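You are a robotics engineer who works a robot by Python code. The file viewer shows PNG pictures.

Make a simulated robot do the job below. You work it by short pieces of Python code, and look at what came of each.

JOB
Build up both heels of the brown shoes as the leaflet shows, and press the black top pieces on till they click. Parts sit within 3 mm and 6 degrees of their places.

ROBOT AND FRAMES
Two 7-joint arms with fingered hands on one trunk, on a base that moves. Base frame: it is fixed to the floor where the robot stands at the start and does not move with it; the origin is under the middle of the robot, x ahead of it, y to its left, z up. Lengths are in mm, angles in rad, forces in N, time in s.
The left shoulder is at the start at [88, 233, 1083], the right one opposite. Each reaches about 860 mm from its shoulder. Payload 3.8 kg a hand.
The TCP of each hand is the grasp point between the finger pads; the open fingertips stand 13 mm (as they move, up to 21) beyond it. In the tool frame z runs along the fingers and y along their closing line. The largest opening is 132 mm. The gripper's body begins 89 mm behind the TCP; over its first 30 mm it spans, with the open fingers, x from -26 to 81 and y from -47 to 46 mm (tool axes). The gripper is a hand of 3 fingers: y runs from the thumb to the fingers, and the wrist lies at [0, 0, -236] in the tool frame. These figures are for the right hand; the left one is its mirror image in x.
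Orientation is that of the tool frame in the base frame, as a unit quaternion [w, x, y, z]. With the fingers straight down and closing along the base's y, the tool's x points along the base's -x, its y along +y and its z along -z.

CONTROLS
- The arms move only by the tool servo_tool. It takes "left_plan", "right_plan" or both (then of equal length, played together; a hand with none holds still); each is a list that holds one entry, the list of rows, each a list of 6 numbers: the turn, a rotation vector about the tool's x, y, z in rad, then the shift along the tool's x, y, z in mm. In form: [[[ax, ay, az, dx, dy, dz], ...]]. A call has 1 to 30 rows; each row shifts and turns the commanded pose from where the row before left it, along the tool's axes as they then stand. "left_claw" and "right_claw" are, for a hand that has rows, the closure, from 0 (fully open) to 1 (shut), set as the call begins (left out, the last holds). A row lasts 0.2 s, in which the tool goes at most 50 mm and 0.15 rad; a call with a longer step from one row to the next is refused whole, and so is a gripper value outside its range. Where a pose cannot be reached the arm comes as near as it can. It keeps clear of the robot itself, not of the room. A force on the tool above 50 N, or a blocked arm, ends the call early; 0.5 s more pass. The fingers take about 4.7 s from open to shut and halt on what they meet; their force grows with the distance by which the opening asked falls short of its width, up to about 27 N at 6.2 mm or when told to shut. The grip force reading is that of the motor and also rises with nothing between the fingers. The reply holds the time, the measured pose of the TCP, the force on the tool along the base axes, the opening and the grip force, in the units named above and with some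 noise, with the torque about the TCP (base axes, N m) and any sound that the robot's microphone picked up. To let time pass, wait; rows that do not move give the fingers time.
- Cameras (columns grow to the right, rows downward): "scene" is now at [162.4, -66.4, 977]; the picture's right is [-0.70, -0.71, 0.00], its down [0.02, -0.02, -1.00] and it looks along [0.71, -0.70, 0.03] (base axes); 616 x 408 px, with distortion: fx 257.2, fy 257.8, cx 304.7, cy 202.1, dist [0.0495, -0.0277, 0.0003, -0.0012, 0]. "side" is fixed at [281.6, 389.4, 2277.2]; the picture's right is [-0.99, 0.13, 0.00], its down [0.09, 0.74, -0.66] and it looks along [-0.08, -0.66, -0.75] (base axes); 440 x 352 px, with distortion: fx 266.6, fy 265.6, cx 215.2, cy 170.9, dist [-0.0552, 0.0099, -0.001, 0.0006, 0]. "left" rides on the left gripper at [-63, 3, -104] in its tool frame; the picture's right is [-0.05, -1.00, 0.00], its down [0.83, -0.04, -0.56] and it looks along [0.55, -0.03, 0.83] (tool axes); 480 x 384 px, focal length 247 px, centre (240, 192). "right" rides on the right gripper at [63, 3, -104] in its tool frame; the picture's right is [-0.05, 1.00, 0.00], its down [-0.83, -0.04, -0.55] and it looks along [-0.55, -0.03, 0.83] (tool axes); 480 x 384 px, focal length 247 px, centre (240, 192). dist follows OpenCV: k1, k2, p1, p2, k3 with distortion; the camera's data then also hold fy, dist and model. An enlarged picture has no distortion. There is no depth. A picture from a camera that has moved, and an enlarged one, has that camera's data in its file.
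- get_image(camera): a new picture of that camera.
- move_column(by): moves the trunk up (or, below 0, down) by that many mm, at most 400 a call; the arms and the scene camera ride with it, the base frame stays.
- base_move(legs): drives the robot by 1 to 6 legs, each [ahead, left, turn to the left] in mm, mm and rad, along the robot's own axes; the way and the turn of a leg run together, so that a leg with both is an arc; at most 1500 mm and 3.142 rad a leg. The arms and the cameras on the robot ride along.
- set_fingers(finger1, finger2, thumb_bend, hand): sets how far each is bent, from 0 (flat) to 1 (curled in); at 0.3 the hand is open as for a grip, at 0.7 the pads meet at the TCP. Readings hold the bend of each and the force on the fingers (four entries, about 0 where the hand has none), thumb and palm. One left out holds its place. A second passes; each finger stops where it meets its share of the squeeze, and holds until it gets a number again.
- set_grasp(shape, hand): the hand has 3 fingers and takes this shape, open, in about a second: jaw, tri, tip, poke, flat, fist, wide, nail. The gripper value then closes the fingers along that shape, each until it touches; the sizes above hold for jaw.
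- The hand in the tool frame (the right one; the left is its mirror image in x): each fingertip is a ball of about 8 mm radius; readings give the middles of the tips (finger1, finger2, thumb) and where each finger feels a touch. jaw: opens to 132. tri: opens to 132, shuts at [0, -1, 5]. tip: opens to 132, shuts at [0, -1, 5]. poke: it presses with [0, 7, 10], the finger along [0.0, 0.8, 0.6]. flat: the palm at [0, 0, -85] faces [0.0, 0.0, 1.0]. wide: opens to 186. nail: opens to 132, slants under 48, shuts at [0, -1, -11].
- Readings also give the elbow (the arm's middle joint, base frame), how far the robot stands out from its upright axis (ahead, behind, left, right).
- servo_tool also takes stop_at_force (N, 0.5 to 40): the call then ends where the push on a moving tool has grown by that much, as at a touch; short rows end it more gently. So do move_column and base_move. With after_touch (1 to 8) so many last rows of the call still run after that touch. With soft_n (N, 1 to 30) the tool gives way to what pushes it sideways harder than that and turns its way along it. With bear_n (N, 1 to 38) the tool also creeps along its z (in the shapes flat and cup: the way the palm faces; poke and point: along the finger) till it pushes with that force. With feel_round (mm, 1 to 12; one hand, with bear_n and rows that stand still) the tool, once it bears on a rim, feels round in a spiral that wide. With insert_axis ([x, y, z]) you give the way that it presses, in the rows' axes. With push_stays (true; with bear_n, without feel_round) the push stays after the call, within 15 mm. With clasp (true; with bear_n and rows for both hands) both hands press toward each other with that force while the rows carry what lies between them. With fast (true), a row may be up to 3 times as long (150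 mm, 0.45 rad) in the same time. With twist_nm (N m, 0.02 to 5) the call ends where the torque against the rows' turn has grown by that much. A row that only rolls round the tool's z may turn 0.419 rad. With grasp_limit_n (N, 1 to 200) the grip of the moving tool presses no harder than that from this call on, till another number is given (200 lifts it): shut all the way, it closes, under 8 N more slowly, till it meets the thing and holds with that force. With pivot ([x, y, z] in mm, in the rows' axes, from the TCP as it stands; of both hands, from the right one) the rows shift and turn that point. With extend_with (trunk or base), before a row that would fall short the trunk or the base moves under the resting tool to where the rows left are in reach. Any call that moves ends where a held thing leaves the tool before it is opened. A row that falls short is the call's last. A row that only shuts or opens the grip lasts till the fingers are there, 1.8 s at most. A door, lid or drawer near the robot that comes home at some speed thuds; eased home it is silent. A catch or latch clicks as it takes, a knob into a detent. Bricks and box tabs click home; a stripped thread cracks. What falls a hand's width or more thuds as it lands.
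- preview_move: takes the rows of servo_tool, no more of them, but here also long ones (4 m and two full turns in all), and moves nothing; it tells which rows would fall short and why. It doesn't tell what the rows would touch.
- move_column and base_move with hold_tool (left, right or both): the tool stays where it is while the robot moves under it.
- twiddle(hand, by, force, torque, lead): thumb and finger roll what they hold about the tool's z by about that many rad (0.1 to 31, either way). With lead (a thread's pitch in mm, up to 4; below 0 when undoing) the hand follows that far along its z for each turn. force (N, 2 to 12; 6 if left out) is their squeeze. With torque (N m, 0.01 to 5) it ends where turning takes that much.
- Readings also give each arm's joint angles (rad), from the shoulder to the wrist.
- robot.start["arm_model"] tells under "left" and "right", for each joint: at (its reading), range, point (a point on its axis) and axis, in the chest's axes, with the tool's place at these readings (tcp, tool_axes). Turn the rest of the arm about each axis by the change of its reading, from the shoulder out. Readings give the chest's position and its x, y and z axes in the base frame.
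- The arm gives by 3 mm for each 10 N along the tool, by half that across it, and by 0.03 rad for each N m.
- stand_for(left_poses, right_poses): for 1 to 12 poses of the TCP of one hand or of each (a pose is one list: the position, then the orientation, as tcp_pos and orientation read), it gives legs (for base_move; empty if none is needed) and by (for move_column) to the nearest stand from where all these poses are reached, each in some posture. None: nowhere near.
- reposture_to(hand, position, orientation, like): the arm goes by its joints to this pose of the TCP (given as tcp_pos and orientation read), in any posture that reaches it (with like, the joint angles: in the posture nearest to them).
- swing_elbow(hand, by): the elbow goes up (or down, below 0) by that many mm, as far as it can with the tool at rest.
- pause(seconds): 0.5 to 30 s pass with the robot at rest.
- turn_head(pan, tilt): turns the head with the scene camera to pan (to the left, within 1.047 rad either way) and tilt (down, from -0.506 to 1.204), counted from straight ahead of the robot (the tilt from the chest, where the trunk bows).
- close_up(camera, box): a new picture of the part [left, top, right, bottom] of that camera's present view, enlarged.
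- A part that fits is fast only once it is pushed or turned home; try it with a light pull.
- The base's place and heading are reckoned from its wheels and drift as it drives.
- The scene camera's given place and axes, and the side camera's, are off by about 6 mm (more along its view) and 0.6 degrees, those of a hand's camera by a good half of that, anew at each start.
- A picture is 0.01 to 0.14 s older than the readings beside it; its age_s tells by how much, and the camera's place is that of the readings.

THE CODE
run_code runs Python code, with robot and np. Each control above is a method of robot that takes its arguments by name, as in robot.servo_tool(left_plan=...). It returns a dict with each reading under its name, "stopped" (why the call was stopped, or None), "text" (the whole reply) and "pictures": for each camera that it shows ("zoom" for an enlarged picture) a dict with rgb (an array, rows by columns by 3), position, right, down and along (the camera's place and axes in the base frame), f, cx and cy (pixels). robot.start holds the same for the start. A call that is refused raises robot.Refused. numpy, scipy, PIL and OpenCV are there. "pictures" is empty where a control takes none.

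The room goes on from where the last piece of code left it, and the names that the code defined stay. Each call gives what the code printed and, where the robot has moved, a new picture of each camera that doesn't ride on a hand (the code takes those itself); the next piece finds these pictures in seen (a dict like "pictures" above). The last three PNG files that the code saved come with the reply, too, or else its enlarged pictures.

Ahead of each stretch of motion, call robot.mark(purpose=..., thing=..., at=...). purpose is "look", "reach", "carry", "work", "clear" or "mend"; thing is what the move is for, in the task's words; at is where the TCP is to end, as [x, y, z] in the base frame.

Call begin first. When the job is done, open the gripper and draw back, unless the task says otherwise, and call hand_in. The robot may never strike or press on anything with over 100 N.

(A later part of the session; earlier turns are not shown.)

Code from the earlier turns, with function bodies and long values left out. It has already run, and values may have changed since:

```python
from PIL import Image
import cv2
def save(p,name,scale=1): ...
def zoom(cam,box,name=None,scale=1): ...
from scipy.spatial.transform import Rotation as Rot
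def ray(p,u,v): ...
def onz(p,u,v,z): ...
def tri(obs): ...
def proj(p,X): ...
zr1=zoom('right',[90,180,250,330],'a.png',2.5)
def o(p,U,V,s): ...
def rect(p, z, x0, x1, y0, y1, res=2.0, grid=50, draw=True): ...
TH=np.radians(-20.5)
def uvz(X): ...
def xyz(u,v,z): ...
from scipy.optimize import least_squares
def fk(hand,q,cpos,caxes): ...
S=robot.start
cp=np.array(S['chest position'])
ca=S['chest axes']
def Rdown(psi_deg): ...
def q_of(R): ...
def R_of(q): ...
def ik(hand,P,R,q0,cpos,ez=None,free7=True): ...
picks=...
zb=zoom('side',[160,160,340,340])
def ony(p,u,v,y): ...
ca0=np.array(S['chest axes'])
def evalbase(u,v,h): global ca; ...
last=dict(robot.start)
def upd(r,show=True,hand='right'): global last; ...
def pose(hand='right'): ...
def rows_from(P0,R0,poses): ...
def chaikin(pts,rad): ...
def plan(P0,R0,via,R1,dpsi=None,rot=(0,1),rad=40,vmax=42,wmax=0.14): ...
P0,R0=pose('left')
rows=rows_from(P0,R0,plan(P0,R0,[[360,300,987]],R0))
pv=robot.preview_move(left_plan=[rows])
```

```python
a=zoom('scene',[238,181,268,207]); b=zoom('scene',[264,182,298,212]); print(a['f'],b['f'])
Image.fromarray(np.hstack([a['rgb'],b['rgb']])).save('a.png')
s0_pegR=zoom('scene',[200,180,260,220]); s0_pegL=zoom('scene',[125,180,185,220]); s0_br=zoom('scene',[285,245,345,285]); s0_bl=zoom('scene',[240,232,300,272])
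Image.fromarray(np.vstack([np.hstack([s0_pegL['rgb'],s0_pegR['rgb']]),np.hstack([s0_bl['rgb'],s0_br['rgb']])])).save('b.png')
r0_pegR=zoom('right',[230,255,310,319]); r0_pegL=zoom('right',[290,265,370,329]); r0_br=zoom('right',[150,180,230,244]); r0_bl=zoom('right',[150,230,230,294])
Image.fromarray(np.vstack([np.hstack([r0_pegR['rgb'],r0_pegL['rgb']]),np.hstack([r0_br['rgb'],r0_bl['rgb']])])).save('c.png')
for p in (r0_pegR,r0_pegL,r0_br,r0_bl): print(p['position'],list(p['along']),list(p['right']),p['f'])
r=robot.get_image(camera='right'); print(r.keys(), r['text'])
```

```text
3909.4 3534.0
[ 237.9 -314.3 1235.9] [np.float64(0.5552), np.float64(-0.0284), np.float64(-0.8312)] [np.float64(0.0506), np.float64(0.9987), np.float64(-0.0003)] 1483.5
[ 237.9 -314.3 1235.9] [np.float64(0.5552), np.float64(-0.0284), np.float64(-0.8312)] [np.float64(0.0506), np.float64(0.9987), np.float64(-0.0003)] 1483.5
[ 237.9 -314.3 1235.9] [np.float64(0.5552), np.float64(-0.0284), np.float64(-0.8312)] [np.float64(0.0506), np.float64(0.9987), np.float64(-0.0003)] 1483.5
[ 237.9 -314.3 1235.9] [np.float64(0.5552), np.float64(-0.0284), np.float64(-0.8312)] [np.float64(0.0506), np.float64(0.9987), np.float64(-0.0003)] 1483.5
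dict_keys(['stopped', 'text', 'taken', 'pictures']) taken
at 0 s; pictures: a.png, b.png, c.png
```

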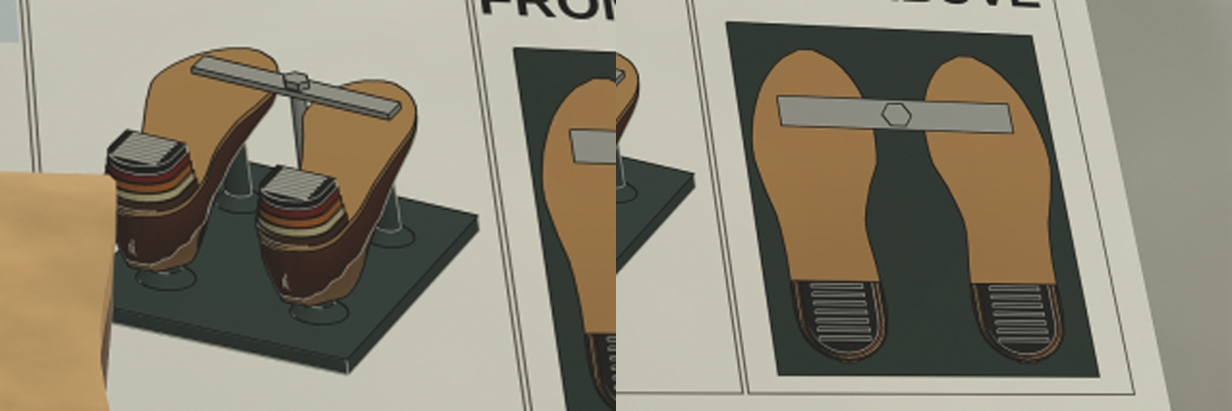

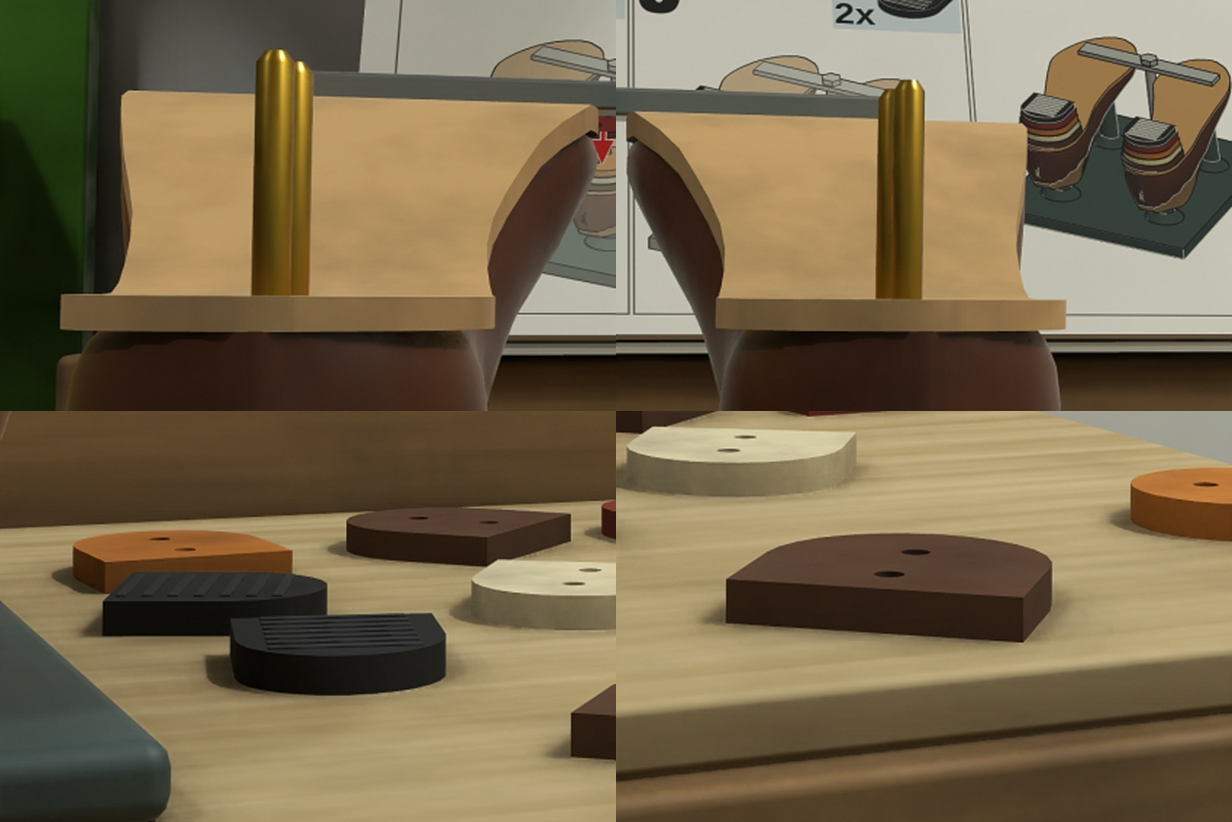

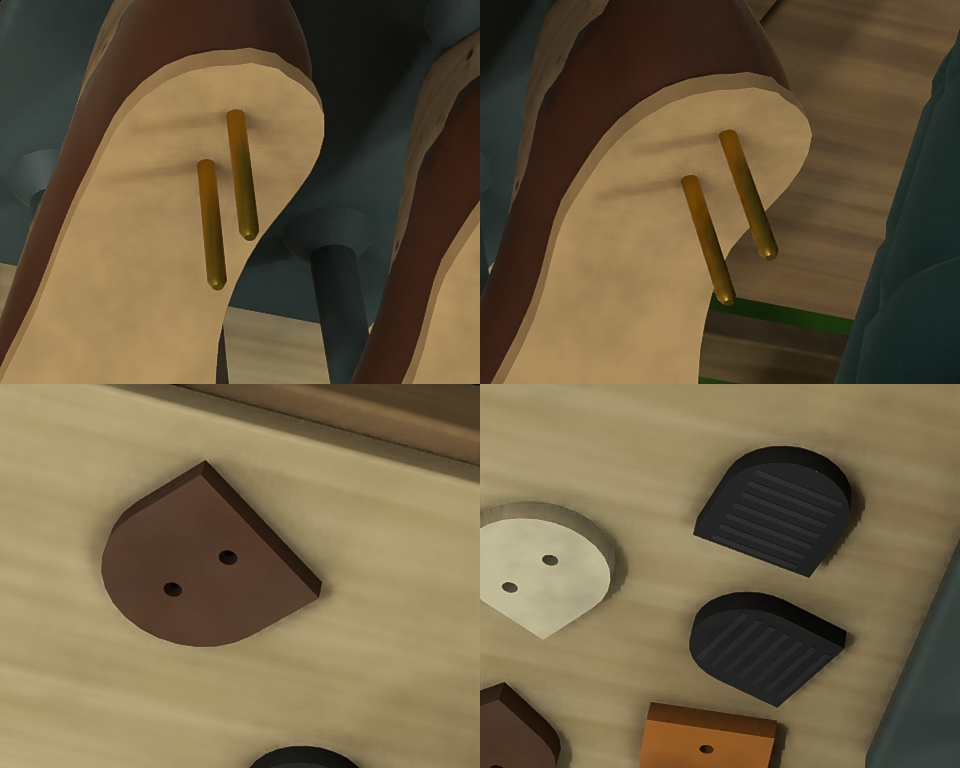

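```python
robot.mark(purpose='clear',thing='left hand, out of the way of the shoes',at=[360,300,987])
r=upd(robot.servo_tool(left_plan=[rows]),hand='left')
robot.mark(purpose='reach',thing='heel lifts on the bench',at=list(xyz(575,-294,1133)))
r=upd(robot.base_move(legs=[[276,-24,float(TH)]]))
print(r['text'])
```

```text
t 2.5 stop: None | tcp [360.4 296.8 986.3] psi 179.89 z-axis [-0.002  0.    -1.   ] F [0.2, 0.9, 0.1] M [0.01, -0.03, -0.03] w 131.9 gf 0.2
    ["left joints allow a turn about the tool's z of: [2.443, -3.491]"]
t 4.8 stop: None | tcp [ 440.5 -477.9 1131.9] psi 159.27 z-axis [ 0.  0. -1.] F [0.1, -0.9, 0.0] M [-0.01, -0.01, 0.04] w 131.9 gf 0.1
clock: 4.8
left_tcp_pos: [711.9, 78.2, 985.9]
left_orientation: [0.0, 0.18, 0.984, 0.001]
left_force: [-0.7, -0.3, 0.0]
left_moment: [-0.01, 0.01, 0.0]
left_grip_width: 131.9
left_gripper_force: 0.0
left_shape: jaw
left_bend: [0.3, 0.3, 0.3]
left_finger forces: [0.0, 0.1, 0.0, 0.0, 0.0, 0.1]
left_fingertips: [[-11.9, 74.2, 5.4], [12.0, 73.5, 4.9], [-0.5, -74.6, 3.9]]
left_joint angles: [1.957, 1.805, -1.045, 2.278, -1.11, 1.695, -0.574]
left_elbow: [627.6, 362.5, 1173.6]
right_tcp_pos: [440.5, -477.9, 1131.9]
right_orientation: [0.0, 0.18, 0.984, 0.0]
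right_force: [0.1, -0.9, 0.0]
right_moment: [-0.01, -0.01, 0.04]
right_grip_width: 131.9
right_gripper_force: 0.1
right_shape: jaw
right_bend: [0.3, 0.3, 0.3]
right_finger forces: [0.1, 0.0, 0.0, 0.0, 0.1, 0.0]
right_fingertips: [[12.4, 73.4, 4.4], [-11.9, 74.7, 5.0], [-0.7, -76.1, 3.7]]
right_joint angles: [0.86, 2.185, 0.344, 1.988, 2.438, -1.902, -0.763]
right_elbow: [184.8, -582.2, 1247.6]
trunk travel left (down, up): [-373.0, 108.0]
robot x, y, heading: [267.6, -73.0, -0.365]
stands out: [448.0, 280.0, 602.0, 582.0]
chest position: [308.9, -87.9, 1071.9]
chest axes: [[0.8334, -0.3155, -0.4537], [0.3541, 0.9352, 0.0001], [0.4243, -0.1608, 0.8911]]
head pan, tilt: [-0.775, -0.033]
at 5 s; pictures: scene, side
```

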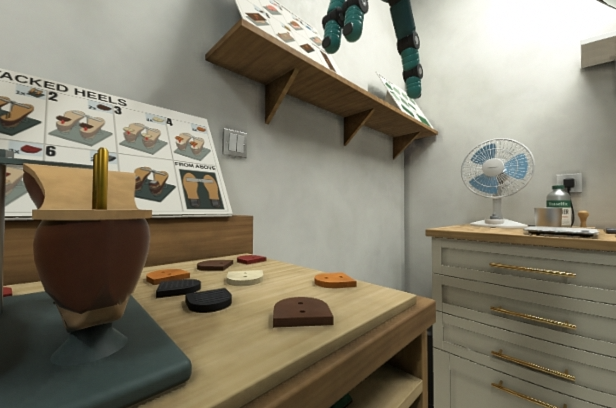

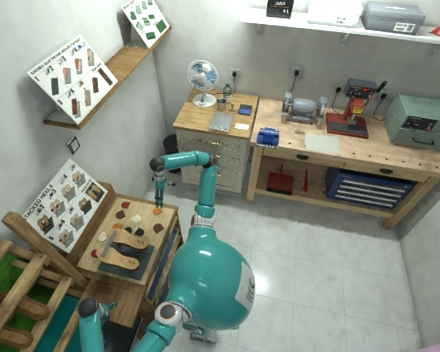

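```python
s1=seen['scene']; s1_br=zoom('scene',[262,285,342,338]); s1_parts=zoom('scene',[140,230,370,340]); s1_peg=zoom('scene',[50,140,170,220])
robot.mark(purpose='look',thing='both heels of the brown shoes',at=list(pose()[0]))
r=upd(robot.turn_head(pan=-0.35,tilt=-0.033))
r1=robot.get_image(camera='right')['pictures']['right']; save(r1,'a.png',2.5)
print(r1['position'],r1['along'],r1['right'])
print(r['pictures'].keys(), r['pictures']['scene']['position'])
```

```text
t 6.1 stop: None | tcp [ 440.3 -477.7 1132.1] psi 159.27 z-axis [ 0.  0. -1.] F [0.1, -1.0, -0.2] M [-0.02, -0.02, 0.0] w 131.9 gf 0.0
    ['cut short: leg 1']
[ 381.5 -451.1 1237.2] [ 0.509 -0.225 -0.831] [ 0.403  0.915 -0.   ]
Traceback (most recent call last):
  File "code15", line 6, in <module>
    print(r['pictures'].keys(), r['pictures']['scene']['position'])
                                ~~~~~~~~~~~~~^^^^^^^^^
KeyError: 'scene'
at 6 s; pictures: scene, side, a.png
```

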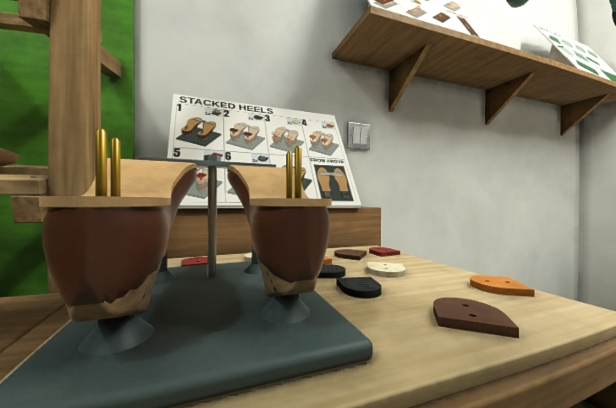

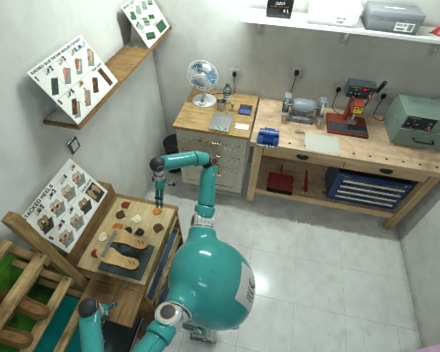

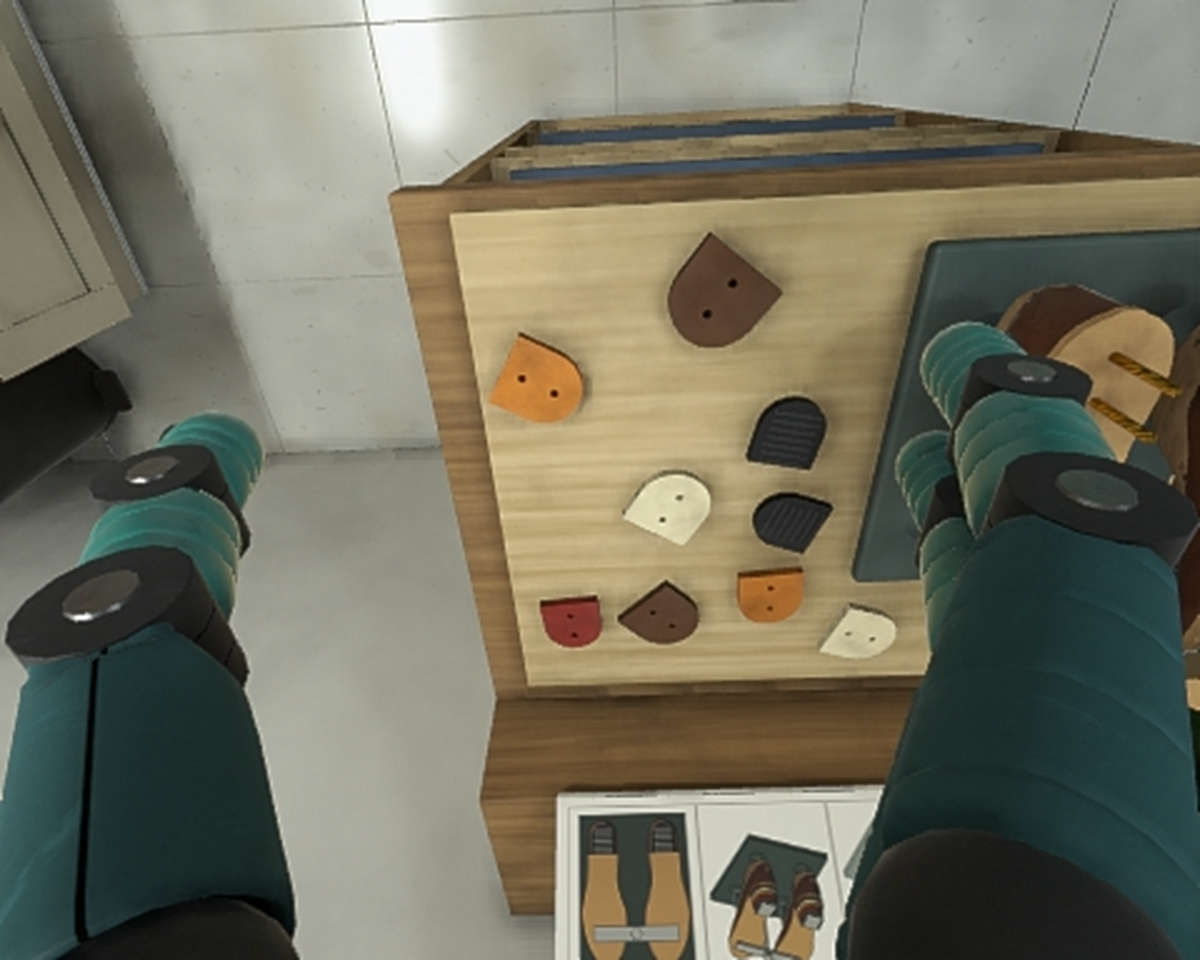

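```python
print('\n'.join(l for l in r['text'].split('\n') if not l.startswith('left_')))
from scipy import ndimage as ndi
def zoom_at(cam,base,X,w):
    H,W=base['rgb'].shape[:2]; c=proj(base,X); h=w*H/W
    l=float(np.clip(c[0]-w/2,0,W-w)); t=float(np.clip(c[1]-h/2,0,H-h))
    return zoom(cam,[int(l),int(t),int(l+w),int(t+h)])
def hole_fit(p,X,rad_mm=3.0,search=7.0):
    # rectify round X, find circular hole by radial edges; returns pixel of the centre, radius, point on plane
    res=12.; hw=search+6
    im=rect(p,X[2],X[0]-hw,X[0]+hw,X[1]-hw,X[1]+hw,res,draw=False).astype(float)
    g=np.log(im.sum(2)+20); n=g.shape[0]
    yy,xx=np.mgrid[-60:61,-60:61]/res; rr=np.hypot(xx,yy)
    k=((rr>3.4)&(rr<4.8))/((rr>3.4)&(rr<4.8)).sum()-((rr<2.5)&(rr>1.2))/((rr<2.5)&(rr>1.2)).sum()
    sc=cv2.filter2D(g,-1,k); Y,Xx=np.mgrid[:g.shape[0],:g.shape[1]]
    sc[np.hypot(Y-n/2,Xx-n/2)>search*res]=-9
    cy,cx=np.unravel_index(np.argmax(sc),sc.shape); c=np.array([cx,cy],float)
    gs=ndi.gaussian_filter(im.sum(2),1.2)
    for it in range(3):
        E=[]
        for a in np.linspace(0,2*np.pi,48,endpoint=False):
            rs=np.linspace(1.8,4.2,60)*res; d=np.array([np.cos(a),np.sin(a)])
            v=ndi.map_coordinates(gs,[c[1]+rs*d[1],c[0]+rs*d[0]],order=1); gr=np.gradient(v)
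            i=np.argmax(gr); m=np.abs(np.arange(60)-i)<8; w_=np.clip(gr-0.5*gr[i],0,None)*m
            if w_.sum()>0: E.append(c+d*(rs*w_).sum()/w_.sum())
        E=np.array(E)
        s=least_squares(lambda q:np.hypot(*(E-q[:2]).T)-q[2],[c[0],c[1],rad_mm*res],loss='soft_l1',f_scale=0.7); c=s.x[:2]
    Xw=np.array([X[0]+hw-(c[1]+.5)/res,X[1]+hw-(c[0]+.5)/res,X[2]])
    return proj(p,Xw),s.x[2]/res,Xw,np.std(s.fun)/res
H0=dict(brownA=((506.5,-421.5),(518,-440.5)),brownB=((736,-557),(756.5,-548)),creamA=((650,-517),(636.5,-499.5)),creamB=((823.5,-417),(838,-400)),orangeA=((511,-559),(528.5,-545)),orangeB=((747.5,-463),(769,-469)),redA=((713,-619.5),(734.5,-626)))
OBS=[]  # (view id, cam, picture data, feature, u, v)
def slim(p): return {k:v for k,v in p.items() if k!='rgb'}
tiles=[];R1={}
for k,(f_,r_) in H0.items():
    z=zoom_at('right',r1,[(f_[0]+r_[0])/2,(f_[1]+r_[1])/2,882],80); R1[k]=z; im=z['rgb'].copy()
    out=[]
    for nm,h in (('f',f_),('r',r_)):
        uv,rad,Xw,sd=hole_fit(z,np.array([h[0],h[1],882.]),search=9)
        OBS.append(('r1','right',slim(z),k+'_'+nm,*uv)); cv2.circle(im,tuple(int(x) for x in uv),2,(0,255,0),-1); out+=[Xw,round(rad,2),round(sd,2)]
        uv,rad,Xw,sd=hole_fit(zr1,np.array([h[0],h[1],882.]),search=5)
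        OBS.append(('r0','right',slim(zr1),k+'_'+nm,*uv)); out+=[Xw[:2]]
    print(k,*out,np.linalg.norm(out[0]-out[4])); tiles.append(im)
R1['black']=zoom_at('right',r1,[655,-425,882],100); tiles.append(R1['black']['rgb'])
R1['pegR']=zoom('right',[400,125,480,189]); tiles.append(R1['pegR']['rgb'])
Image.fromarray(np.vstack([np.hstack(tiles[i:i+3]) for i in (0,3,6)])).save('a.png')
s2=robot.get_image(camera='scene')['pictures']['scene']; print(slim(s2))
s2L=zoom('scene',[45,120,180,210]); s2R=zoom('scene',[240,140,345,210]); s2b=zoom('scene',[425,268,545,348]); s2p=zoom('scene',[315,238,415,305])
Image.fromarray(np.vstack([np.hstack([s2L['rgb'],s2R['rgb']]),np.hstack([s2p['rgb'],s2b['rgb']])])).save('b.png')
```

```text
clock: 6.1
right_tcp_pos: [440.3, -477.7, 1132.1]
right_orientation: [0.0, 0.18, 0.984, 0.0]
right_force: [0.1, -1.0, -0.2]
right_moment: [-0.02, -0.02, 0.0]
right_grip_width: 131.9
right_gripper_force: 0.0
right_shape: jaw
right_bend: [0.3, 0.3, 0.3]
right_finger forces: [0.1, 0.0, 0.0, 0.1, 0.0, 0.0]
right_fingertips: [[12.4, 73.4, 4.4], [-11.9, 74.7, 5.0], [-0.7, -76.1, 3.7]]
right_joint angles: [0.86, 2.185, 0.344, 1.988, 2.438, -1.902, -0.763]
right_elbow: [184.8, -582.2, 1247.6]
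trunk travel left (down, up): [-373.0, 108.0]
robot x, y, heading: [267.9, -73.2, -0.366]
stands out: [448.0, 280.0, 602.0, 582.0]
chest position: [308.9, -87.7, 1071.9]
chest axes: [[0.8335, -0.3158, -0.4533], [0.3543, 0.9351, 0.0], [0.4239, -0.1606, 0.8914]]
head pan, tilt: [-0.351, -0.002]
cut short: leg 1
brownA [ 506.514 -423.351  882.   ] 2.8 0.02 [ 506.329 -421.97 ] [ 517.702 -442.322  882.   ] 2.8 0.02 [ 517.761 -440.852] 22.02436456625106
brownB [ 735.054 -559.879  882.   ] 2.79 0.04 [ 735.771 -557.141] [ 755.498 -551.193  882.   ] 2.78 0.04 [ 756.214 -548.41 ] 22.213256437810465
creamA [ 649.343 -519.542  882.   ] 2.79 0.03 [ 649.934 -517.308] [ 636.039 -501.824  882.   ] 2.8 0.03 [ 636.448 -499.725] 22.156490974199958
creamB [ 823.224 -420.192  882.   ] 2.8 0.05 [ 823.4   -417.223] [ 837.827 -403.536  882.   ] 2.8 0.04 [ 837.965 -400.43 ] 22.151572132792978
orangeA [ 510.539 -560.973  882.   ] 2.79 0.02 [ 511.248 -559.363] [ 527.601 -547.025  882.   ] 2.79 0.02 [ 528.293 -545.403] 22.037968133481943
orangeB [ 747.131 -465.799  882.   ] 2.81 0.04 [ 747.494 -463.306] [ 768.457 -472.254  882.   ] 2.79 0.05 [ 768.853 -469.449] 22.28167171688678
redA [ 711.669 -622.703  882.   ] 2.8 0.04 [ 712.899 -619.948] [ 733.075 -629.053  882.   ] 2.79 0.04 [ 734.207 -626.163] 22.327448438974493
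{'position': array([ 431.6, -168.8,  974.3]), 'right': array([-0.654, -0.756,  0.   ]), 'down': array([ 0.001, -0.001, -1.   ]), 'along': array([ 0.756, -0.654,  0.002]), 'f': 257.2, 'cx': 304.7, 'cy': 202.1, 'fy': 257.8, 'dist': array([ 0.05 , -0.028,  0.   , -0.001,  0.   ]), 'model': 'radial', 'age_s': 0.023}
at 6 s; pictures: a.png, b.png
```

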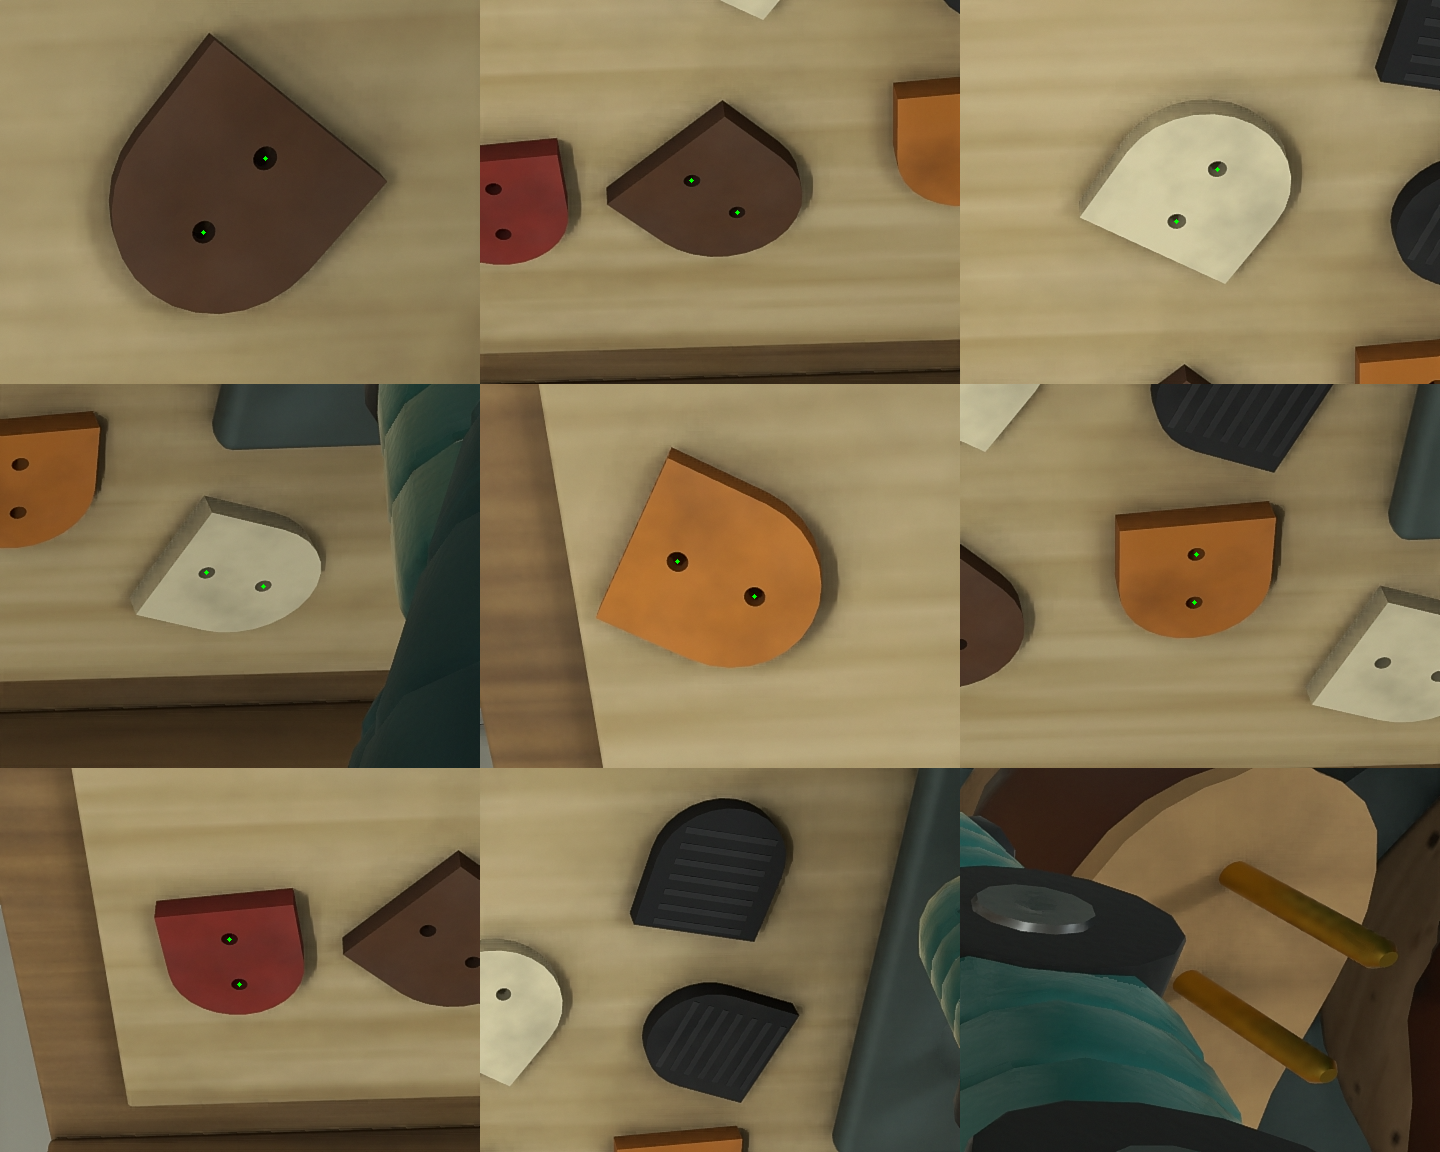

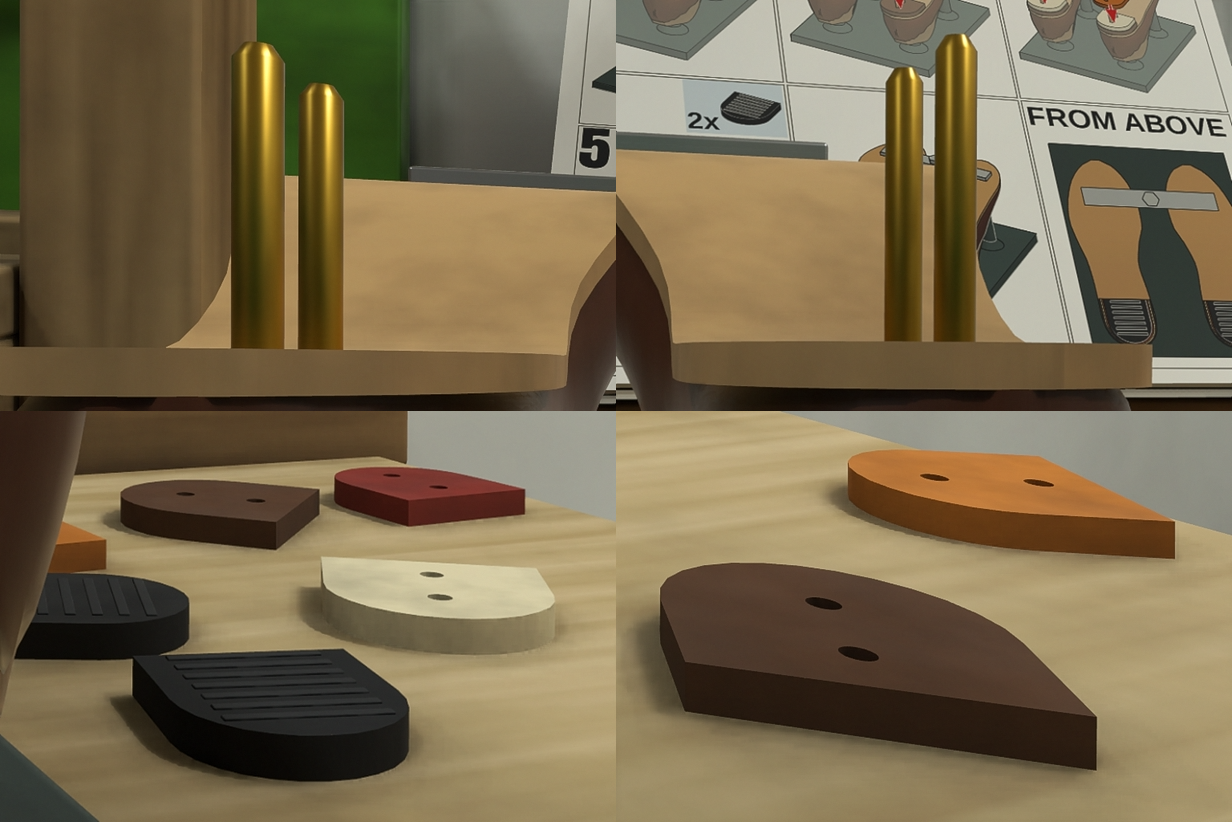

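```python
def rect2(p,O,ex,ey,x0,x1,y0,y1,res=6.,grid=10,draw=True):
    H=int((x1-x0)*res);W=int((y1-y0)*res)
    xs=x1-(np.arange(H)+.5)/res; ys=y1-(np.arange(W)+.5)/res
    X,Y=np.meshgrid(xs,ys,indexing='ij'); P=O+X[...,None]*ex+Y[...,None]*ey
    uv=proj(p,P)-0.5
    im=cv2.remap(np.asarray(p['rgb']).astype(np.uint8),uv[...,0].astype(np.float32),uv[...,1].astype(np.float32),cv2.INTER_CUBIC)
    if draw:
        ov=im.copy()
        for x in range(int(np.ceil(x0/grid))*grid,int(x1)+1,grid):
            r=int((x1-x)*res); cv2.line(ov,(0,r),(W,r),(0,255,255),1); cv2.putText(im,str(x),(2,r-2),0,0.4,(255,255,0),1)
        for y in range(int(np.ceil(y0/grid))*grid,int(y1)+1,grid):
            c=int((y1-y)*res); cv2.line(ov,(c,0),(c,H),(0,255,255),1); cv2.putText(im,str(y),(c+2,12),0,0.4,(255,255,0),1)
        im=cv2.addWeighted(im,.65,ov,.35,0)
    return im
PH={}
for k in H0:
    PH[k]=[onz(ob_[2],ob_[4],ob_[5],882) for nm in 'fr' for ob_ in OBS if ob_[0]=='r1' and ob_[3]==k+'_'+nm]
tiles=[]
for k in ('brownA','creamA','orangeA','redA'):
    f_,r_=PH[k]; ex=(f_-r_)/np.linalg.norm(f_-r_); ey=np.cross([0,0,1],ex)
    tiles.append(rect2(R1[k],(f_+r_)/2,ex,ey,-40,40,-40,40,6))
    print(k,np.degrees(np.arctan2(ex[1],ex[0])))
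for c,a in (((617,-421,882),-33),((692,-434,882),48)):
    ex=np.array([np.cos(np.radians(a)),np.sin(np.radians(a)),0]); tiles.append(rect2(R1['black'],np.array(c),ex,np.cross([0,0,1],ex),-40,40,-40,40,6))
Image.fromarray(np.vstack([np.hstack(tiles[:3]),np.hstack(tiles[3:])])).save('a.png')
P0,R0=pose()
for psi in (301,211):
    ps_=plan(P0,R0,[[509,-428,1000],[509,-428,893]],Rdown(psi),dpsi=psi-159,rot=(0,.7))
    rows=rows_from(P0,R0,ps_); print(psi,len(rows),robot.preview_move(right_plan=[rows])['text'])
```

```text
brownA 120.53470006800804
creamA -53.092667247200026
orangeA -140.73588874109237
redA 163.47647338979394
301 21 every row is in reach
right fingertips at the last pose, as now bent (base frame): [[452.0, -476.0, 888.0], [440.0, -456.0, 888.0], [574.0, -389.0, 889.0]]
211 10 every row is in reach
right fingertips at the last pose, as now bent (base frame): [[461.0, -371.0, 888.0], [482.0, -359.0, 888.0], [548.0, -492.0, 889.0]]
at 6 s; pictures: scene, side, a.png
```

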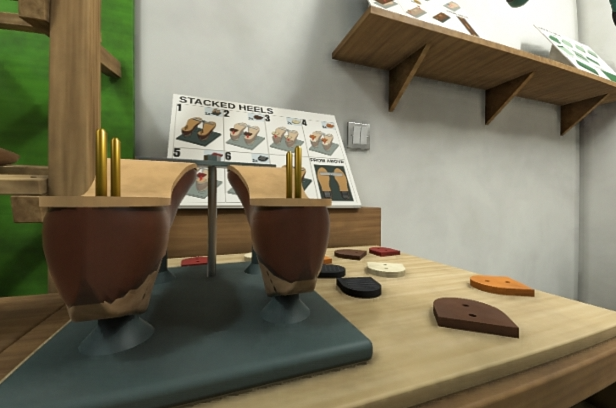

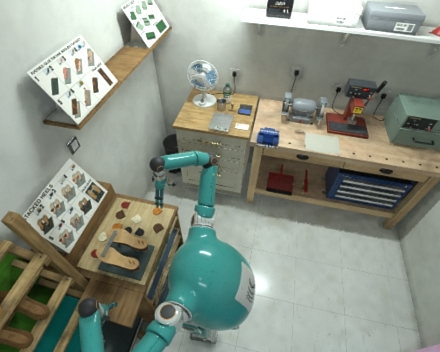

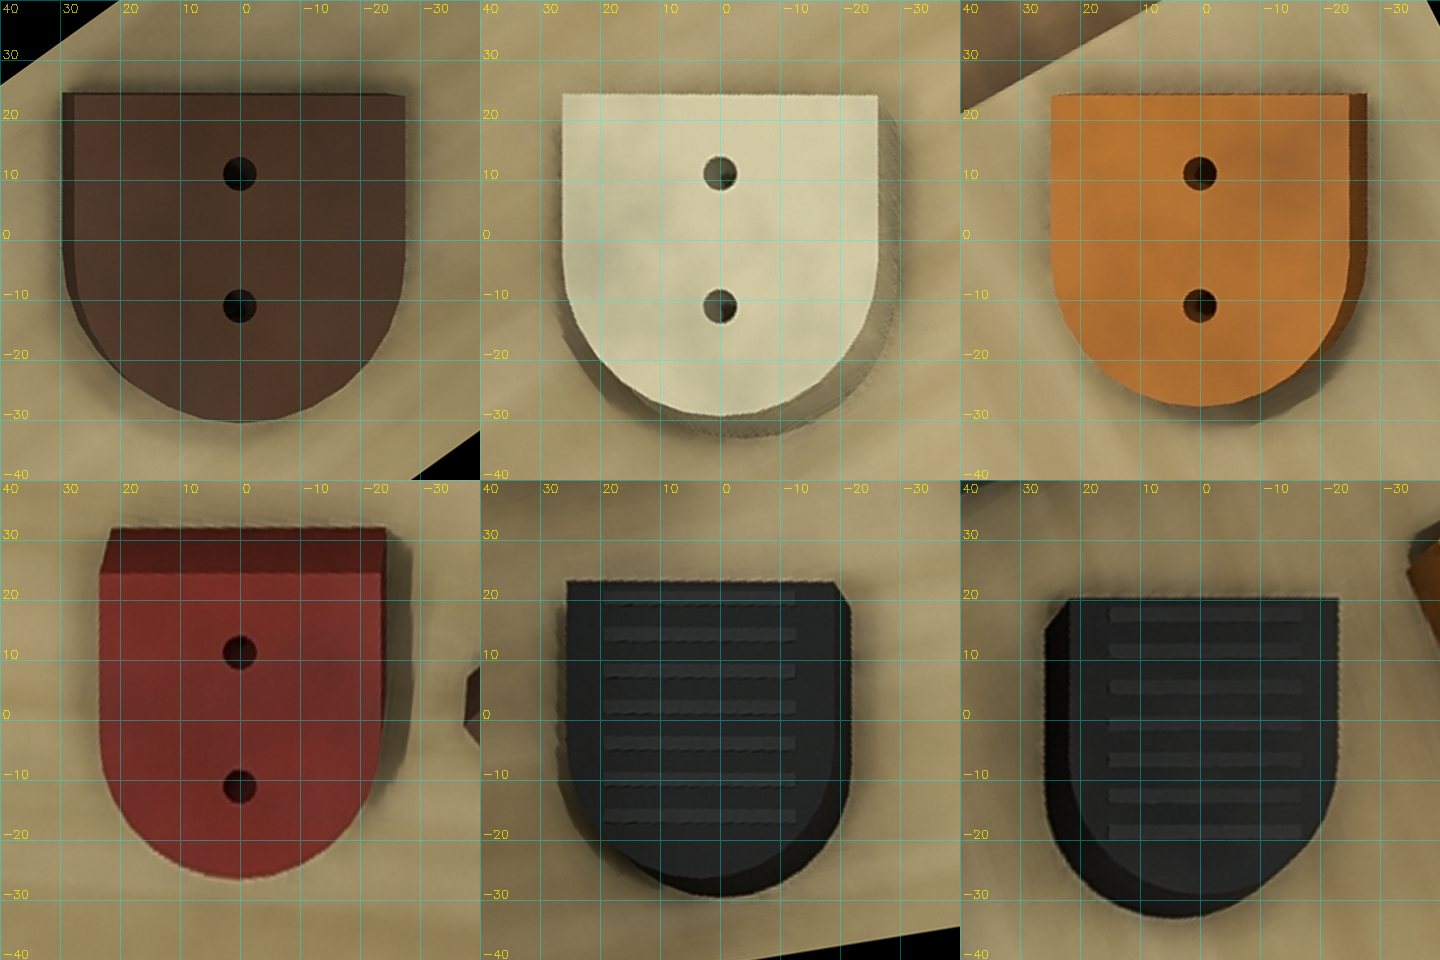

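```python
def pv_chain(wps):
    P0,R0=pose(); psi0=np.degrees(np.arctan2(R0[1,0],R0[0,0]))
    ps_=[]; Pp=P0; pp=wps[0]
    for (x,y,z,psi) in wps[1:]:
        n=int(abs(psi-pp)//150)+1
        for i in range(1,n+1): ps_.append((Pp+(np.array([x,y,z])-Pp)*i/n,Rdown(pp+(psi-pp)*i/n)))
        Pp=np.array([x,y,z],float); pp=psi
    print(len(ps_),robot.preview_move(right_plan=[rows_from(P0,R0,ps_)])['text'])
pv_chain([159,(509,-428,960,301),(509,-428,893,301),(509,-428,1055,280),(627,-187,1055,159),(627,-187,1000,159),(627,-187,1060,159),(740,-557,1050,24),(740,-557,893,24),(740,-557,1050,24),(587,-292,1055,159),(587,-292,1000,159)])
pv_chain([159,(627,-187,1055,159),(852,-309,1060,-17),(852,-309,893,-17),(852,-309,1060,-17),(627,-187,1055,159),(826,-416,1060,49),(826,-416,893,49)])
```

```text
11 right hand would fall short: row 4, 5, 6, 7, 8, 9, 10, 11 (row 4: joint 2 at its end (1 is at the shoulder); short by 142.0 mm and 1.082 rad; another posture of the arm reaches the last pose; with extend_with the robot looks for a place from which the rows are in reach)
right fingertips at the last pose, as now bent (base frame): [[603.0, -219.0, 995.0], [625.0, -227.0, 995.0], [561.0, -362.0, 996.0]]
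9 right hand would fall short: row 1, 2, 3, 4, 5, 6, 7, 8, 9 (row 1: joint 2 at its end (1 is at the shoulder); short by 145.0 mm and 0.0 rad; another posture of the arm reaches the last pose; with extend_with the robot looks for a place from which the rows are in reach)
right fingertips at the last pose, as now bent (base frame): [[890.0, -455.0, 889.0], [875.0, -473.0, 889.0], [770.0, -367.0, 889.0]]
at 6 s; pictures: scene, side
```

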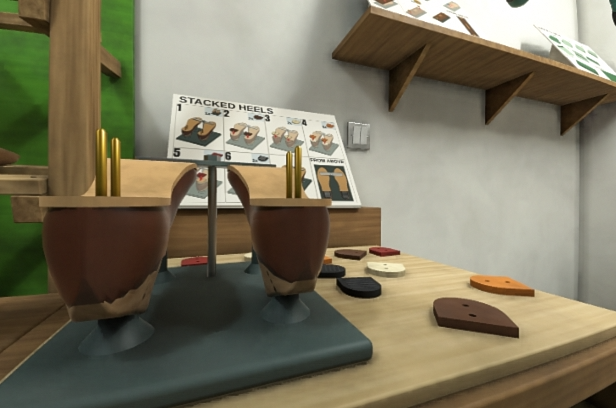

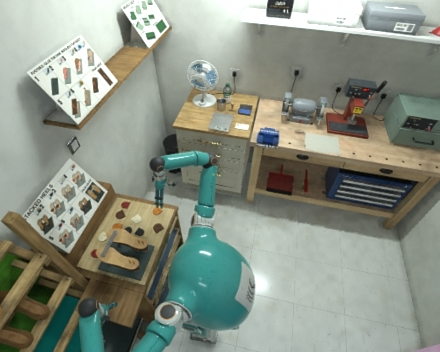

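```python
cp=np.array(last['chest position']); ca=np.array(last['chest axes']); qn=np.array(last['right_joint angles'])
for zt in (990,1040):
  for q0 in ([1.6,1.55,-0.8,2.4,1.9,-1.7,-2.7],[2.0,1.6,-1.1,2.4,2.0,-1.7,-2.7],[2.3,1.6,-1.3,2.4,2.1,-1.7,-2.7]):
    qt,e,el=ik('right',np.array([509,-428,zt]),Rdown(300.5),np.array(q0),cp); print(zt,qt,round(e,1),el)
    for s in np.linspace(0,1,6):
        t,Rt,Ps=fk('right',qn+(qt-qn)*s,cp,ca); print('   ',uvz(t).round(),Rt[:,2].round(2),end='')
    print()
    print('  down',ik('right',np.array([509,-428,894]),Rdown(300.5),qt,cp,free7=False))
```

```text
990 [ 1.753  1.578 -0.694  2.319  2.052 -1.81  -2.763] 0.0 [ 313.143 -637.861 1142.627]
    [ 580. -294. 1131.] [ 0. -0. -1.]    [ 590. -305. 1099.] [ 0.02  0.04 -1.  ]    [ 602. -300. 1067.] [ 0.02  0.07 -1.  ]    [ 614. -281. 1036.] [ 0.01  0.08 -1.  ]    [ 622. -254. 1011.] [ 0.    0.06 -1.  ]    [ 627. -223.  990.] [ 0.  0. -1.]
  down (array([ 1.532,  1.587, -0.802,  2.438,  1.794, -1.605, -2.768]), np.float64(0.0005092355377842208), array([ 302.902, -643.995, 1113.605]))
990 [ 2.04   1.654 -1.044  2.332  2.068 -1.701 -2.82 ] 0.0 [ 296.714 -631.928 1173.841]
    [ 580. -294. 1131.] [ 0. -0. -1.]    [ 592. -305. 1099.] [ 0.03  0.05 -1.  ]    [ 605. -299. 1066.] [ 0.04  0.08 -1.  ]    [ 617. -278. 1036.] [ 0.03  0.09 -1.  ]    [ 625. -250. 1010.] [ 0.01  0.07 -1.  ]    [ 627. -223.  990.] [ 0.  0. -1.]
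  down (array([ 1.837,  1.65 , -1.165,  2.449,  1.806, -1.49 , -2.794]), np.float64(0.0004958736378868276), array([ 297.514, -638.693, 1147.472]))
990 [ 2.261  1.679 -1.302  2.337  2.072 -1.643 -2.851] 0.0 [ 288.828 -627.16  1190.739]
    [ 580. -294. 1131.] [ 0. -0. -1.]    [ 593. -306. 1099.] [ 0.04  0.05 -1.  ]    [ 608. -298. 1065.] [ 0.05  0.1  -0.99]    [ 620. -275. 1034.] [ 0.04  0.11 -0.99]    [ 627. -247. 1009.] [ 0.02  0.08 -1.  ]    [ 627. -223.  990.] [ 0.  0. -1.]
  down (array([ 2.062,  1.667, -1.426,  2.453,  1.808, -1.427, -2.809]), np.float64(0.0005102562950743534), array([ 295.501, -634.262, 1166.207]))
1040 [ 1.879  1.539 -0.668  2.222  2.149 -1.931 -2.74 ] 0.0 [ 326.908 -632.543 1156.276]
    [ 580. -294. 1131.] [ 0. -0. -1.]    [ 587. -304. 1109.] [ 0.03  0.06 -1.  ]    [ 597. -299. 1085.] [ 0.03  0.1  -0.99]    [ 609. -281. 1065.] [ 0.02  0.11 -0.99]    [ 620. -254. 1050.] [ 0.01  0.08 -1.  ]    [ 627. -223. 1040.] [ 0.  0. -1.]
  down (array([ 1.541,  1.59 , -0.814,  2.438,  1.794, -1.601, -2.769]), np.float64(0.0007934473322333407), array([ 302.65 , -643.852, 1114.938]))
1040 [ 2.138  1.622 -0.994  2.233  2.166 -1.824 -2.814] 0.0 [ 305.319 -627.301 1185.776]
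    [ 580. -294. 1131.] [ 0. -0. -1.]    [ 588. -305. 1109.] [ 0.04  0.06 -1.  ]    [ 600. -298. 1085.] [ 0.05  0.11 -0.99]    [ 612. -278. 1064.] [ 0.04  0.12 -0.99]    [ 622. -250. 1049.] [ 0.02  0.09 -1.  ]    [ 627. -223. 1040.] [ 0.  0. -1.]
  down (array([ 1.836,  1.65 , -1.163,  2.449,  1.806, -1.491, -2.794]), np.float64(0.0007397943178339734), array([ 297.529, -638.716, 1147.358]))
1040 [ 2.35   1.652 -1.246  2.24   2.173 -1.764 -2.855] 0.0 [ 294.076 -622.412 1202.727]
    [ 580. -294. 1131.] [ 0. -0. -1.]    [ 589. -305. 1108.] [ 0.04  0.07 -1.  ]    [ 602. -297. 1084.] [ 0.06  0.12 -0.99]    [ 615. -275. 1063.] [ 0.04  0.14 -0.99]    [ 623. -247. 1049.] [ 0.02  0.1  -0.99]    [ 627. -223. 1040.] [ 0.  0. -1.]
  down (array([ 2.058,  1.667, -1.422,  2.453,  1.808, -1.428, -2.809]), np.float64(0.0007478422742556942), array([ 295.529, -634.345, 1165.893]))
at 6 s; pictures: none, as the robot has not moved
```

```python
robot.mark(purpose='reach',thing='first brown heel lift',at=[509,-428,895])
r=upd(robot.reposture_to(hand='right',position=[509,-428,990],orientation=[float(x) for x in q_of(Rdown(300.5))],like=[1.95,1.63,-0.93,2.33,2.06,-1.73,-2.8]))
print(last['right_joint angles'],last['robot x, y, heading'],last['chest position'],last['right_fingertips'])
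r2=robot.get_image(camera='right')['pictures']['right']; save(r2,'a.png',2.5); print(slim(r2))
```

```text
t 9.2 stop: None | tcp [ 510.3 -428.3  989.6] psi -59.23 z-axis [ 0.001  0.002 -1.   ] F [-0.2, -0.4, -0.1] M [0.0, 0.02, -0.03] w 131.9 gf 0.1
[1.946, 1.642, -0.935, 2.33, 2.063, -1.726, -2.813] [267.9, -73.2, -0.366] [308.8, -87.7, 1071.6] [[12.4, 73.4, 4.4], [-11.9, 74.7, 5.0], [-0.7, -76.1, 3.7]]
{'position': array([ 537. , -483.8, 1093.4]), 'right': array([-0.885, -0.466, -0.001]), 'down': array([-0.388,  0.736,  0.555]), 'along': array([-0.258,  0.491, -0.832]), 'f': 247.2, 'cx': 240.0, 'cy': 192.0, 'age_s': 0.043}
at 9 s; pictures: scene, side, a.png
```

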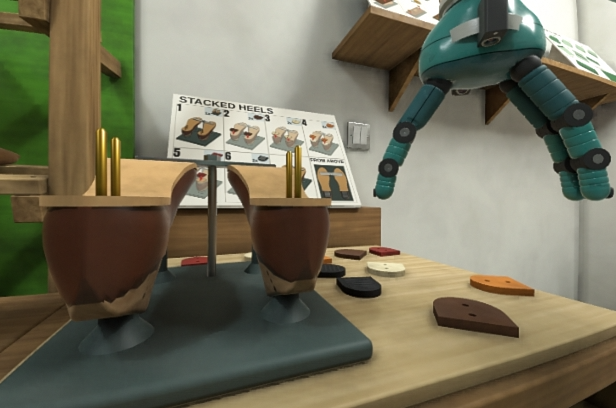

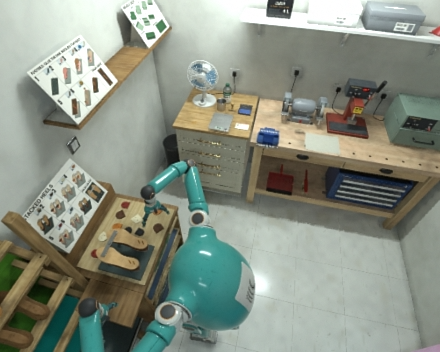

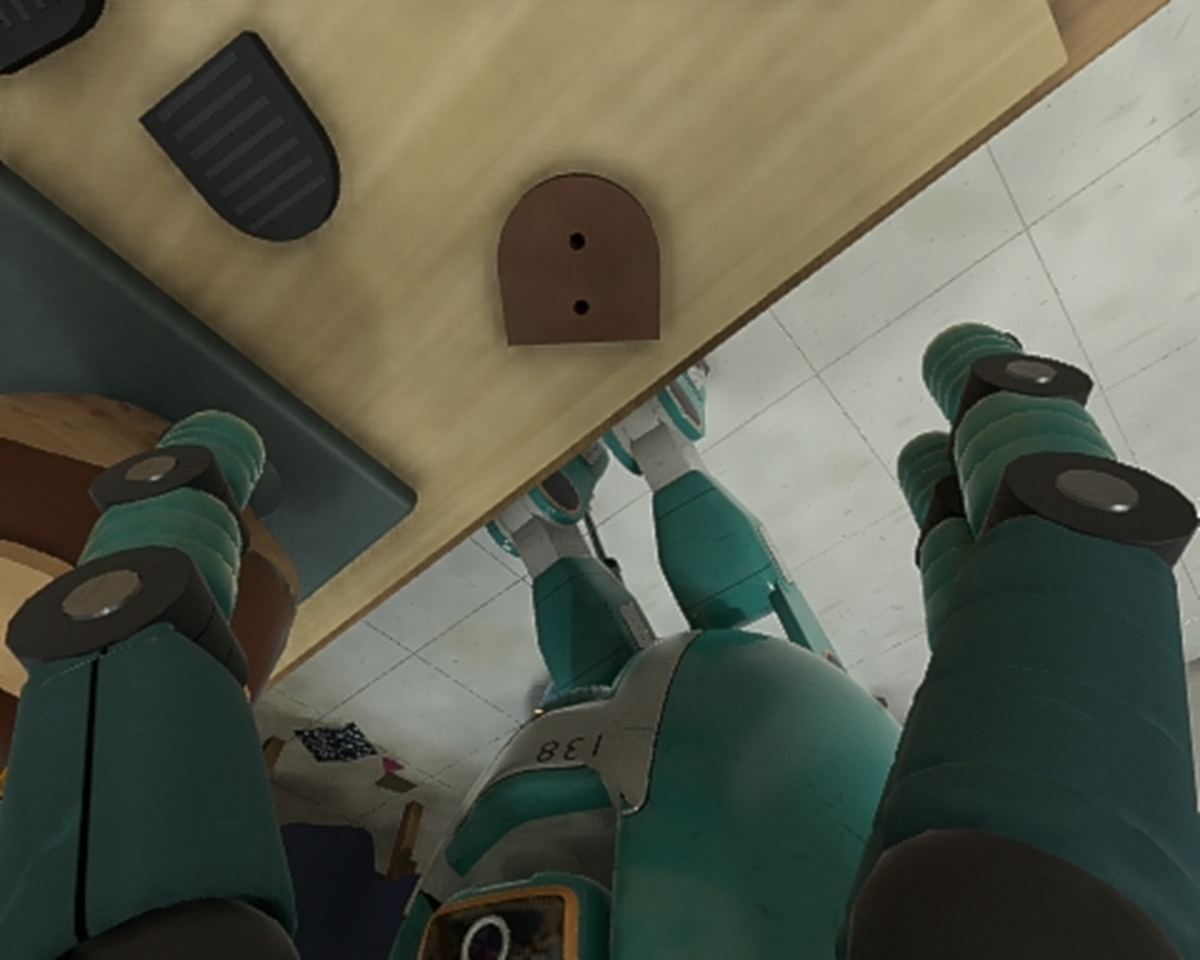

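```python
def add_holes(view,cam,p,parts,search=7,pc=None):
    pc=pc or p
    for k in parts:
        for nm,X in zip('fr',PH[k]):
            uv0=proj(pc,X); H,W=p['rgb'].shape[:2]
            if not(10<uv0[0]<W-10 and 5<uv0[1]<H-5): continue
            uv,rad,Xw,sd=hole_fit(pc,X,search=search)
            ok=abs(rad-2.8)<0.35 and sd<0.25
            print(view,k,nm,(Xw-X)[:2],round(rad,2),round(sd,2),ok)
            if ok: OBS.append((view,cam,slim(p),k+'_'+nm,*uv))
z2=zoom_at('right',r2,[512,-433,882],90); add_holes('r2','right',z2,['brownA'])
z2b=zoom_at('right',r2,[617,-420,882],130)
# scene hole centres read by eye (tile offsets removed)
for view,p,d in (('s2',s2b,{'brownA_f':(858.5-616,653.8-411),'brownA_r':(823.8-616,603.3-411),'orangeA_f':(1038.5-616,482.6-411),'orangeA_r':(934.8-616,477.6-411)}),
               ('s2',s2p,{'creamA_f':(431.7,574.5-411),'creamA_r':(440.3,597.2-411),'brownB_f':(256,500.5-411),'brownB_r':(185.7,494-411),'redA_f':(438.8,487.3-411),'redA_r':(392,475.4-411)}),
               ('s2',s2L,{'pegL_r':(258.2,42.5),'pegL_f':(321.5,83.5)}),('s2',s2R,{'pegR_r':(956.2-616,34.3),'pegR_f':(904.5-616,67.8)}),
               ('s0',s0_pegL,{'pegL_r':(274,50.3)}),('s0',s0_pegR,{'pegR_r':(910-616,80)}),
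               ('s0',s0_br,{'brownA_f':(889-616,574.3-411),'brownA_r':(916-616,552-411),'creamA_f':(745-616,437-411),'creamA_r':(728.6-616,450.4-411),'orangeA_r':(1206-616,484.4-411)}),
               ('s0',s0_bl,{'brownB_f':(489,522.4-411),'brownB_r':(418.5,518-411),'orangeB_f':(185,549.4-411),'orangeB_r':(160.3,538.7-411)}),
               ('r1',R1['pegR'],{'pegR_r':(1389.5-960,958.5-768),'pegR_f':(1329.5-960,1076.3-768)})):
    for k,uv in d.items(): OBS.append((view,'right' if view[0]=='r' else 'scene',slim(p),k,*uv))
def crop(p,c,h=20,s=8):
    M=np.array([[s,0,-(c[0]-h)*s+0.5*s-0.5],[0,s,-(c[1]-h)*s+0.5*s-0.5]],float)
    im=cv2.warpAffine(np.asarray(p['rgb']).astype(np.uint8),M,(2*h*s,2*h*s),flags=cv2.INTER_CUBIC)
    cv2.drawMarker(im,(h*s,h*s),(0,255,255),cv2.MARKER_CROSS,9,1); return im
t=[crop(R1['pegR'],(429.5,190.5)),crop(R1['pegR'],(369.5,308.3)),crop(r0_pegR,(250.5,237.5)),crop(r0_pegR,(218.5,287.5)),crop(r0_pegL,(291,257)),crop(r0_pegL,(248,302)),crop(s2L,(258.2,42.5),40,4),crop(s2R,(340.2,34.3),40,4)]
Image.fromarray(np.vstack([np.hstack(t[:4]),np.hstack(t[4:])])).save('a.png')
Image.fromarray(cv2.resize(np.clip(np.hstack([z2b['rgb'],R1['black']['rgb']])*1.5,0,255).astype(np.uint8),None,fx=1.5,fy=1.5,interpolation=cv2.INTER_CUBIC)).save('b.png')
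```

```text
r2 brownA f [4.121 3.846] 2.79 0.01 True
r2 brownA r [4.038 3.99 ] 2.79 0.01 True
at 9 s; pictures: a.png, b.png
```

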